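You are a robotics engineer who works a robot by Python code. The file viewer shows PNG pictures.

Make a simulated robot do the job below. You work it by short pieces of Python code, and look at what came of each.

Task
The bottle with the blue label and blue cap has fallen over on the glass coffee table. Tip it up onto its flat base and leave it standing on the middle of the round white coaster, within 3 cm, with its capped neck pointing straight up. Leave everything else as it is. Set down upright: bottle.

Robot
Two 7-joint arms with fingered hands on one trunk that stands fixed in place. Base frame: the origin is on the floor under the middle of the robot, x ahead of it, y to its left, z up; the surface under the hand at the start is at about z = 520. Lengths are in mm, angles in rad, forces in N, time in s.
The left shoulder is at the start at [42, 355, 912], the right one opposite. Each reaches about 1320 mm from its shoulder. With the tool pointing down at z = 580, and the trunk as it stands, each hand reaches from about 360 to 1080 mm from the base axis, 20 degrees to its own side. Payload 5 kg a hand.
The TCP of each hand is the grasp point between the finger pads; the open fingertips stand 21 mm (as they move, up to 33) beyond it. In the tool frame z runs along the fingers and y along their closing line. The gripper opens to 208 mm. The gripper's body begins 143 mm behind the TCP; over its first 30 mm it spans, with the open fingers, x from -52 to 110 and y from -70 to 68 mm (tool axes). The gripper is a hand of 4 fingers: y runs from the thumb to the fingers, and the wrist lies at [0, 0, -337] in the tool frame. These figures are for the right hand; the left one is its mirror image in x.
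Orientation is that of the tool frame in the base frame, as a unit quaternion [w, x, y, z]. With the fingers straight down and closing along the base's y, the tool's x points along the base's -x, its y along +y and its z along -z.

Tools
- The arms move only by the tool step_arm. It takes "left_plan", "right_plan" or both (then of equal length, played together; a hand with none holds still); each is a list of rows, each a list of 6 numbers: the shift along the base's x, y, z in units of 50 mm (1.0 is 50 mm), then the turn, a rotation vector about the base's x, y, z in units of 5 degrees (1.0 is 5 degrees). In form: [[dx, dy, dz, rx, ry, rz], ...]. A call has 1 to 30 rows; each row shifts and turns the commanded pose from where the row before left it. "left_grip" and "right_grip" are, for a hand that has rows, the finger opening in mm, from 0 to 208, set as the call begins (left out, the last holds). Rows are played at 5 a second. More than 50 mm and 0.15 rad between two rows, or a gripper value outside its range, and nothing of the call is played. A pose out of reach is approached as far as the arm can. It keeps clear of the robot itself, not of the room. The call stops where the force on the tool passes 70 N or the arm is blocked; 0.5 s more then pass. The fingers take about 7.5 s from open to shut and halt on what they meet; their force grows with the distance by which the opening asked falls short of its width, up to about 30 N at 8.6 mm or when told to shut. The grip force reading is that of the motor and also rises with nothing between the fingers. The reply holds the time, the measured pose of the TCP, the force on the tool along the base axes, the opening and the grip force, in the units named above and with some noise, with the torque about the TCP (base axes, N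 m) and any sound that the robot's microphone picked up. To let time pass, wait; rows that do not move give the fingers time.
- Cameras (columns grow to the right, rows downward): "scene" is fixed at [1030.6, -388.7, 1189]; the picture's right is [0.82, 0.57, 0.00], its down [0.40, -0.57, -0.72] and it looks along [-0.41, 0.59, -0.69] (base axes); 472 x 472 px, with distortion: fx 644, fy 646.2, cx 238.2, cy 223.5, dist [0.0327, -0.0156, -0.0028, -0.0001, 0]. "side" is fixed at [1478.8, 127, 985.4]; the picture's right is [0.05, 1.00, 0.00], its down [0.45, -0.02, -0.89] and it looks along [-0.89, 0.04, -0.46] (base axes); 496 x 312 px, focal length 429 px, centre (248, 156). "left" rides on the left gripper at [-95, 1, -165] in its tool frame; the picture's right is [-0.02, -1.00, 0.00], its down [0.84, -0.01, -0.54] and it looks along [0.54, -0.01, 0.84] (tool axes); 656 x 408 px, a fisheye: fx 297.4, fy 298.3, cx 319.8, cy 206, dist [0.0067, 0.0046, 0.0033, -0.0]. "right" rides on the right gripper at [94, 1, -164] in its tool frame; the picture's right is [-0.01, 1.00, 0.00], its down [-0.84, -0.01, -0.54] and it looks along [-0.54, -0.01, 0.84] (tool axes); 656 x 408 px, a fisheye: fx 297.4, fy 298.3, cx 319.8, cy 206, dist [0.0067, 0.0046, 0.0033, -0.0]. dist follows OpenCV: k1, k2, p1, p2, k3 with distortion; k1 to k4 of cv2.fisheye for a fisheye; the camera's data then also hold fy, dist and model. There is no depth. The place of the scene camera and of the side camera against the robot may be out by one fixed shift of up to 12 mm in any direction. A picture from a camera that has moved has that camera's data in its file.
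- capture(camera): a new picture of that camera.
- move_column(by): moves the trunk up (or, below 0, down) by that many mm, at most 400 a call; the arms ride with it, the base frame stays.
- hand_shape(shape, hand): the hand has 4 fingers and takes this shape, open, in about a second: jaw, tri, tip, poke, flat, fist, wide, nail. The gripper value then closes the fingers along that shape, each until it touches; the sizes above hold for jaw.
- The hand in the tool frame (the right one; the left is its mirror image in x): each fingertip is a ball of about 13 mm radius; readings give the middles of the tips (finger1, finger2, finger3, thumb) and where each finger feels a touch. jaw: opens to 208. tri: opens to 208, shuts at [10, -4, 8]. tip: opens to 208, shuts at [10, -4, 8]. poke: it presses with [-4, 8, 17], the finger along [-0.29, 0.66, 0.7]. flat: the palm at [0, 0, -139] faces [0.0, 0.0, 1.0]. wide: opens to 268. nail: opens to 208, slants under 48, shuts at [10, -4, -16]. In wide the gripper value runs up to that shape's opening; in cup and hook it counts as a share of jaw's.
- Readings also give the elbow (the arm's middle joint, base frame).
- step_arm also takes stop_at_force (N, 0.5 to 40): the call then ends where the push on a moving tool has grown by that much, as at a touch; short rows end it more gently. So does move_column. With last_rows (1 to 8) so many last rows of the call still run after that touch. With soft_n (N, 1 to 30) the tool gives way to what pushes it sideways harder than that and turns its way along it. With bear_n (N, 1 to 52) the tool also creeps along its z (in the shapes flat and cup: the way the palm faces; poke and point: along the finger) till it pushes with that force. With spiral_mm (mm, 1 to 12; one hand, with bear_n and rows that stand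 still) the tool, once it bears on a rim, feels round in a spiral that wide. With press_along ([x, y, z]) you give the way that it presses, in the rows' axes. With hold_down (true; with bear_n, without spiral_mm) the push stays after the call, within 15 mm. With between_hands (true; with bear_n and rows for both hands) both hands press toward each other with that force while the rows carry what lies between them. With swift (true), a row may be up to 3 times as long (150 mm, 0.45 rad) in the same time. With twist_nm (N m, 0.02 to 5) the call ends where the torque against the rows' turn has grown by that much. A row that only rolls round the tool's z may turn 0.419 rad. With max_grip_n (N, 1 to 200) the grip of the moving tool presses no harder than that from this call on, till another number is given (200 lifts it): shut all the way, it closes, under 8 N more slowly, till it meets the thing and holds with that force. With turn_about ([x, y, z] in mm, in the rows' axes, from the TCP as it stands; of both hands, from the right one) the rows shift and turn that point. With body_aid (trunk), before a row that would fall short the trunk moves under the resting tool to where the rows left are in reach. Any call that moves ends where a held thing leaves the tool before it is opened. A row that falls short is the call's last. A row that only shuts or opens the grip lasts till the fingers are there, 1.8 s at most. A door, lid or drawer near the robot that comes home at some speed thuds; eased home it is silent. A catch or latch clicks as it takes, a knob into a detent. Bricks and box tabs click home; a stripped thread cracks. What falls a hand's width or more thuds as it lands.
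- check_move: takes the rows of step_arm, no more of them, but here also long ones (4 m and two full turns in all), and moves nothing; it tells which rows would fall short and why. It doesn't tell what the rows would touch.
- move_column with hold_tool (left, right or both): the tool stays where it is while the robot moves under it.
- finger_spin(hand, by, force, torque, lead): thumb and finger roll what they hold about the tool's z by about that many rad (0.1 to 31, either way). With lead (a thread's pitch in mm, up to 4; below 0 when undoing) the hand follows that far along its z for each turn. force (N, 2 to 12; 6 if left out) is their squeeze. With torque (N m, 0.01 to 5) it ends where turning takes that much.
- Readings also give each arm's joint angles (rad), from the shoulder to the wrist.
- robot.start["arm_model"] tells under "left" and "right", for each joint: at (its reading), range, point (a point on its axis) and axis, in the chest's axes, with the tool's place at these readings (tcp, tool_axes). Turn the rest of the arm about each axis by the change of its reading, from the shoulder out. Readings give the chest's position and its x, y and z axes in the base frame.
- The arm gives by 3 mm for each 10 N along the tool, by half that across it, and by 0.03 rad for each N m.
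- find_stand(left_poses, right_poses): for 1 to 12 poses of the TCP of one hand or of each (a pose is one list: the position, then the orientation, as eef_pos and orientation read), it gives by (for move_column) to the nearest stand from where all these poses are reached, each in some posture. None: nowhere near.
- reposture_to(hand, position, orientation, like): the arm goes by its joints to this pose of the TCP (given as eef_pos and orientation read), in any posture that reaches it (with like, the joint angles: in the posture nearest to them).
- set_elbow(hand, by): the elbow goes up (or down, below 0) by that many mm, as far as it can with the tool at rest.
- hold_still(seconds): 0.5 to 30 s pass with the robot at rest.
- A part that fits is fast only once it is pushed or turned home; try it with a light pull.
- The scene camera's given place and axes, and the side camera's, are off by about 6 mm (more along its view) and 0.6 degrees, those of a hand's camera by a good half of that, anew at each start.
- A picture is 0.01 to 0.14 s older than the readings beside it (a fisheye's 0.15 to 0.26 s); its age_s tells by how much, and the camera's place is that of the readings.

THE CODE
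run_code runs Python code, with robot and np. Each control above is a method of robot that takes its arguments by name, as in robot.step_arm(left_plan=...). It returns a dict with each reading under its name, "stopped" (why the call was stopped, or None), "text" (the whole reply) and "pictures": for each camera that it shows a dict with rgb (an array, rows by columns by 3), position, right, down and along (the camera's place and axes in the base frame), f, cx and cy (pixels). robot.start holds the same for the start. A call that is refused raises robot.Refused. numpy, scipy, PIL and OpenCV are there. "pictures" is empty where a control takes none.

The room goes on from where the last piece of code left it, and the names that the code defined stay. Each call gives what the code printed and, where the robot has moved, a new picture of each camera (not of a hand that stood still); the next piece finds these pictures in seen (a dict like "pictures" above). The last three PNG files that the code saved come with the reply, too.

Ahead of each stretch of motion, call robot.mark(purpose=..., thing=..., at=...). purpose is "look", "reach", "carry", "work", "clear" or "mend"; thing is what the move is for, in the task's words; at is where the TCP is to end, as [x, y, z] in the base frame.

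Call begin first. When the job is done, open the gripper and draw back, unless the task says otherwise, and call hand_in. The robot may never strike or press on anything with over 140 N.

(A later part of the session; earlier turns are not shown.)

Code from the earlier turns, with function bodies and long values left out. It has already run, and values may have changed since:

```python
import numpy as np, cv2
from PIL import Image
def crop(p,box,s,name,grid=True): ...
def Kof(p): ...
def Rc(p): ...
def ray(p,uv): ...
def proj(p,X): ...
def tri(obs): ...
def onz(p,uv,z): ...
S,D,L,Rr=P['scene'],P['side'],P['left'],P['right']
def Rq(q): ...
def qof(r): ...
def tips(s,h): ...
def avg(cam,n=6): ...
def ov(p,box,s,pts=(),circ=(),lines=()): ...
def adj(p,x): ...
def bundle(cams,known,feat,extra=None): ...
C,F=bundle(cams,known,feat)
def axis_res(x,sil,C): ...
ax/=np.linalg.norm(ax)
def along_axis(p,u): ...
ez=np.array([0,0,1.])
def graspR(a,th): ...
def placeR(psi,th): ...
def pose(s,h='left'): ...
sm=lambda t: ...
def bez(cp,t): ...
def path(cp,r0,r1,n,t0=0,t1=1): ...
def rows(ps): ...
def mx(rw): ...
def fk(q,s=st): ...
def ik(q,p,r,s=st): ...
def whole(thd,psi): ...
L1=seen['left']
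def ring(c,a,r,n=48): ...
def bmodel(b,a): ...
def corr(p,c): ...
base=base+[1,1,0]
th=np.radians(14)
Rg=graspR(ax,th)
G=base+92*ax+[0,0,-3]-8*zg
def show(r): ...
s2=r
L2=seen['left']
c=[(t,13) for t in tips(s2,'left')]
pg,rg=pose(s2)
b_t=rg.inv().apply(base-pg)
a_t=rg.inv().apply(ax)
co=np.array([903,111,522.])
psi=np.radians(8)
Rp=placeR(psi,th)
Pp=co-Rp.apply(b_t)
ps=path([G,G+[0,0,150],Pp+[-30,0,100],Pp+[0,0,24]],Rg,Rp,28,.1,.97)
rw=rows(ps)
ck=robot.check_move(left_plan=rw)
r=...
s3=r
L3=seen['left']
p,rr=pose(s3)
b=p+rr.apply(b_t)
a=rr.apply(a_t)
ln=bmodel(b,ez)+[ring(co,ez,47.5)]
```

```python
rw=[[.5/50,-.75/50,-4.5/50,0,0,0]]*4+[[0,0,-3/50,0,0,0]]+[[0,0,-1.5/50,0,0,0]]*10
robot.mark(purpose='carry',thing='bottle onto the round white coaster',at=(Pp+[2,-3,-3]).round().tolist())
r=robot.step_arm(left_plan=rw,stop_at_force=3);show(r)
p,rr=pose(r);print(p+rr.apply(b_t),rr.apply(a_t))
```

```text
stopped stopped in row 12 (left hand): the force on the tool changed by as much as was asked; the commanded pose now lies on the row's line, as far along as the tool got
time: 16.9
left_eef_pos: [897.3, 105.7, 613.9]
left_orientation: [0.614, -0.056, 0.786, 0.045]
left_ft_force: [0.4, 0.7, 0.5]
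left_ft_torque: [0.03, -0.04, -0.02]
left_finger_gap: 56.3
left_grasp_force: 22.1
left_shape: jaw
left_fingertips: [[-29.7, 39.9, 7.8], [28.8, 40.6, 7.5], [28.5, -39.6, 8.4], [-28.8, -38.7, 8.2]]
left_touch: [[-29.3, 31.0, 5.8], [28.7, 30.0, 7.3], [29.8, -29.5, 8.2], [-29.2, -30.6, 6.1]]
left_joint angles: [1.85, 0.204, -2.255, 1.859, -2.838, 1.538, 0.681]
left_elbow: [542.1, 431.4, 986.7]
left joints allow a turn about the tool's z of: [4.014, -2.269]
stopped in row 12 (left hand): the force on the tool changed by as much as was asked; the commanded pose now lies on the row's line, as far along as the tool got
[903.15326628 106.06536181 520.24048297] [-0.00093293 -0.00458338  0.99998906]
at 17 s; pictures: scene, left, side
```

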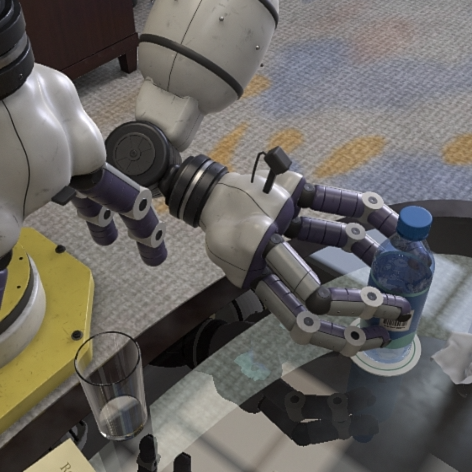

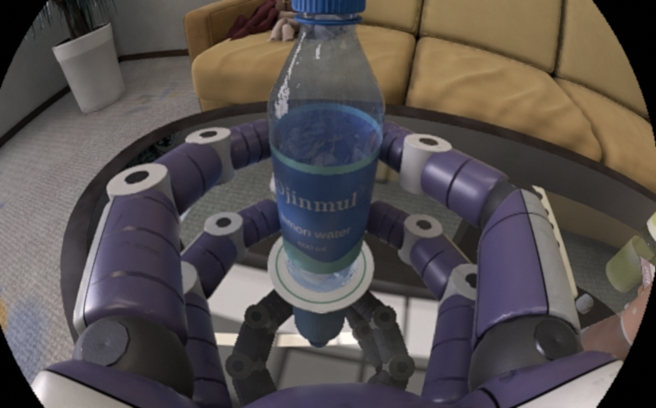

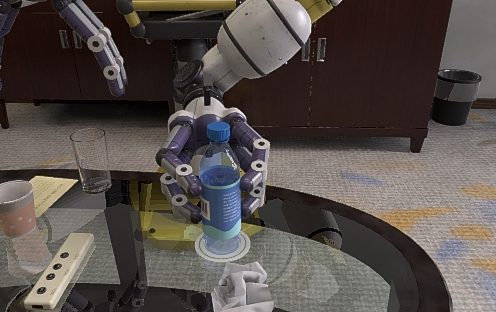

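```python
p,rr=pose(r);zt=rr.apply(ez)
E=p-135*zt+[0,45,90]
robot.mark(purpose='clear',thing='bottle',at=p.round().tolist())
r=robot.step_arm(left_plan=[[0]*6],left_grip=104);show(r)
p,rr=pose(r)
ps=path([p,p-90*zt+[0,0,15],E],rr,rr,12)
rw=rows(ps);print(mx(rw),E);print(robot.check_move(left_plan=rw)['text'])
ft=np.array(r['left_fingertips'])
print([round(float((np.linalg.norm((pp+r_.apply(ft))[:,:2]-[903,107],axis=1)-46).min())) for pp,r_ in ps])
```

```text
stopped None
time: 18.1
left_eef_pos: [897.3, 105.7, 613.7]
left_orientation: [0.613, -0.057, 0.786, 0.045]
left_ft_force: [-0.7, -0.5, 0.4]
left_mean force: [-0.04, 0.19, 0.35]
left_ft_torque: [0.01, -0.01, 0.0]
left_finger_gap: 104.8
left_grasp_force: 0.0
left_shape: jaw
left_fingertips: [[-28.1, 65.2, 7.9], [29.0, 64.6, 7.7], [28.9, -65.5, 8.1], [-29.7, -65.7, 8.1]]
left_joint angles: [1.85, 0.204, -2.253, 1.859, -2.838, 1.536, 0.681]
left_elbow: [541.0, 429.9, 986.3]
left joints allow a turn about the tool's z of: [4.014, -2.269]
(np.float64(22.54295703386287), np.float64(0.0)) [767.67122745 131.86553478 736.55952   ]
every row is in reach
left fingertips at the last pose, as now bent (base frame): [[774.0, 200.0, 762.0], [761.0, 197.0, 706.0], [779.0, 69.0, 706.0], [793.0, 71.0, 762.0]]
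[18, 19, 19, 21, 25, 32, 40, 48, 56, 62, 67, 70, 71]
at 18 s; pictures: scene, left, side
```

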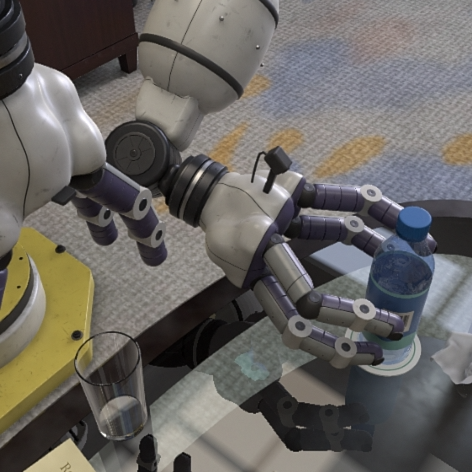

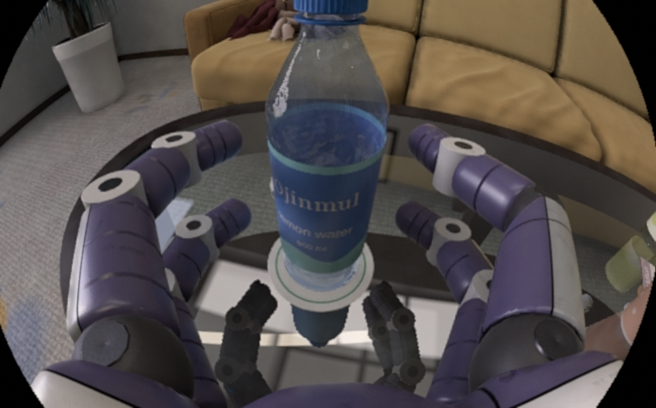

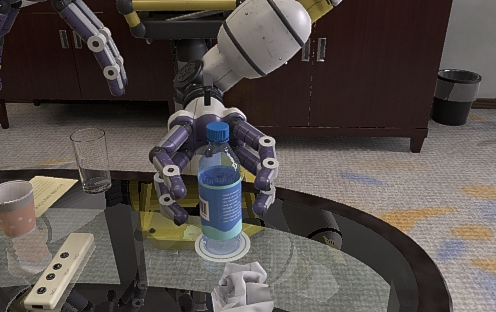

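```python
E=p-160*zt+[0,50,100]
ps=path([p,p-100*zt+[0,0,15],E],rr,rr,12)
rw=rows(ps);ck=robot.check_move(left_plan=rw);print(ck['text'])
if ck['text'].startswith('every'):
    robot.mark(purpose='clear',thing='bottle',at=E.round().tolist())
    r=robot.step_arm(left_plan=rw,left_grip=160);show(r)
```

```text
every row is in reach
left fingertips at the last pose, as now bent (base frame): [[750.0, 201.0, 778.0], [737.0, 199.0, 721.0], [755.0, 70.0, 722.0], [769.0, 72.0, 778.0]]
stopped None
time: 21.0
left_eef_pos: [744.1, 135.9, 752.3]
left_orientation: [0.613, -0.056, 0.787, 0.043]
left_ft_force: [0.1, -0.5, 0.5]
left_ft_torque: [0.03, 0.0, 0.02]
left_finger_gap: 157.6
left_grasp_force: 0.1
left_shape: jaw
left_fingertips: [[-29.2, 93.0, 9.5], [29.3, 91.7, 8.2], [29.1, -92.0, 8.8], [-29.3, -92.8, 9.0]]
left_joint angles: [2.096, 0.283, -2.168, 2.3, -2.637, 1.772, 0.723]
left_elbow: [499.9, 469.7, 1106.4]
left joints allow a turn about the tool's z of: [4.189, -2.618]
at 21 s; pictures: scene, left, side
```

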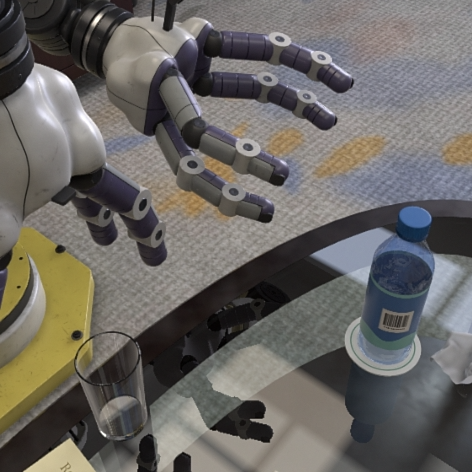

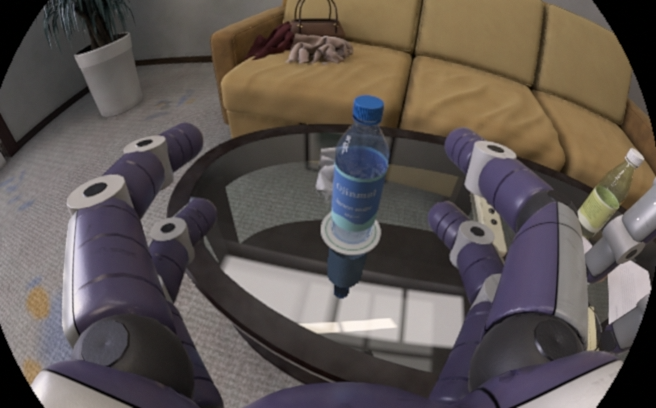

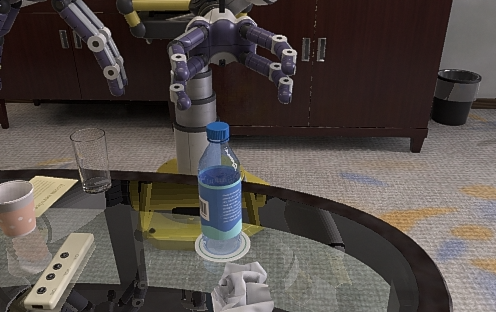

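```python
cap=tri([(C['S'],(415.3,217.3)),(C['D'],(217.7,126.5))]);print(cap,F['coaster'],np.linalg.norm(cap[0][:2]-F['coaster'][:2]))
ln=bmodel(F['coaster'],ez)+[ring(F['coaster'],ez,47.5)]
Image.fromarray(np.hstack([ov(corr(seen['scene'],'S'),(335,175,455,385),5,lines=ln),ov(corr(seen['side'],'D'),(170,95,280,270),6,lines=ln)])).save('a.png')
Rn=robot.capture(camera='right')['pictures']['right']
Image.fromarray(np.hstack([Rr['rgb'],Rn['rgb']])).save('b.png')
```

```text
(array([904.2, 108.4, 736.8]), [0.0, 0.0]) [903.94627742 108.43466448 521.25218856] 0.25607962597566597
at 21 s; pictures: a.png, b.png
```

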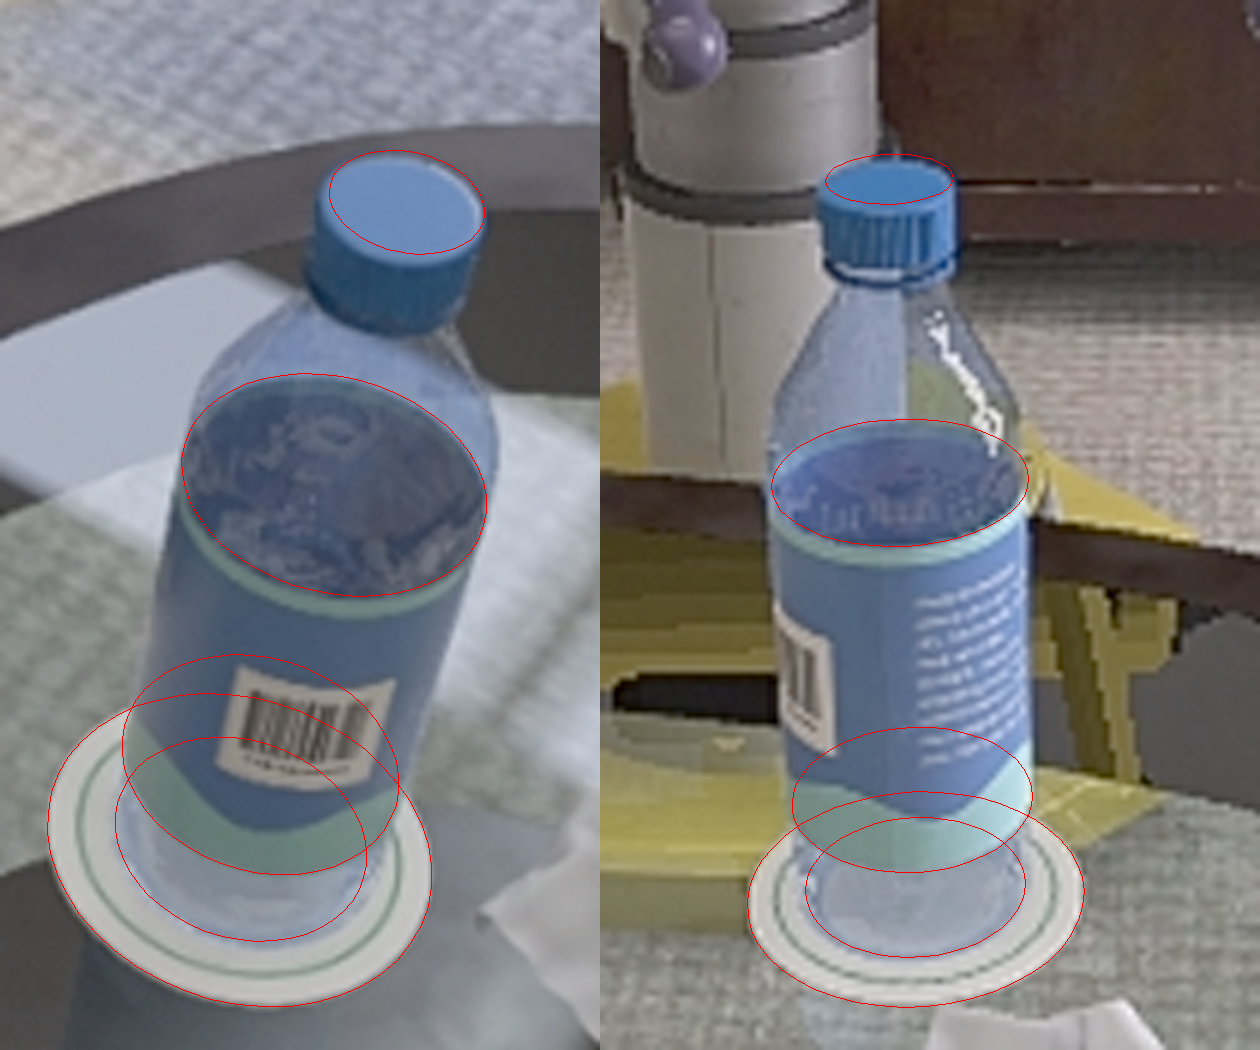

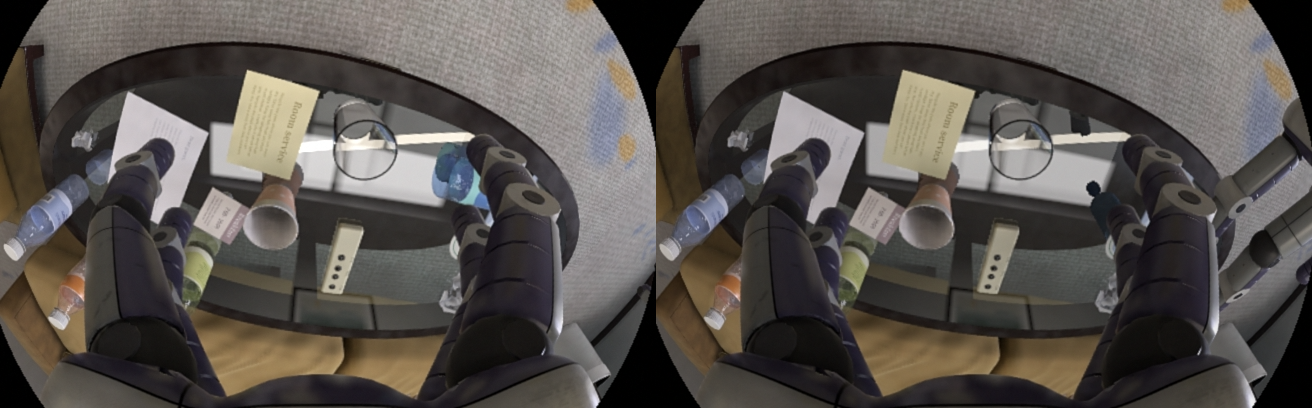

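Request:
hand_in()

```text
Handed in.
```

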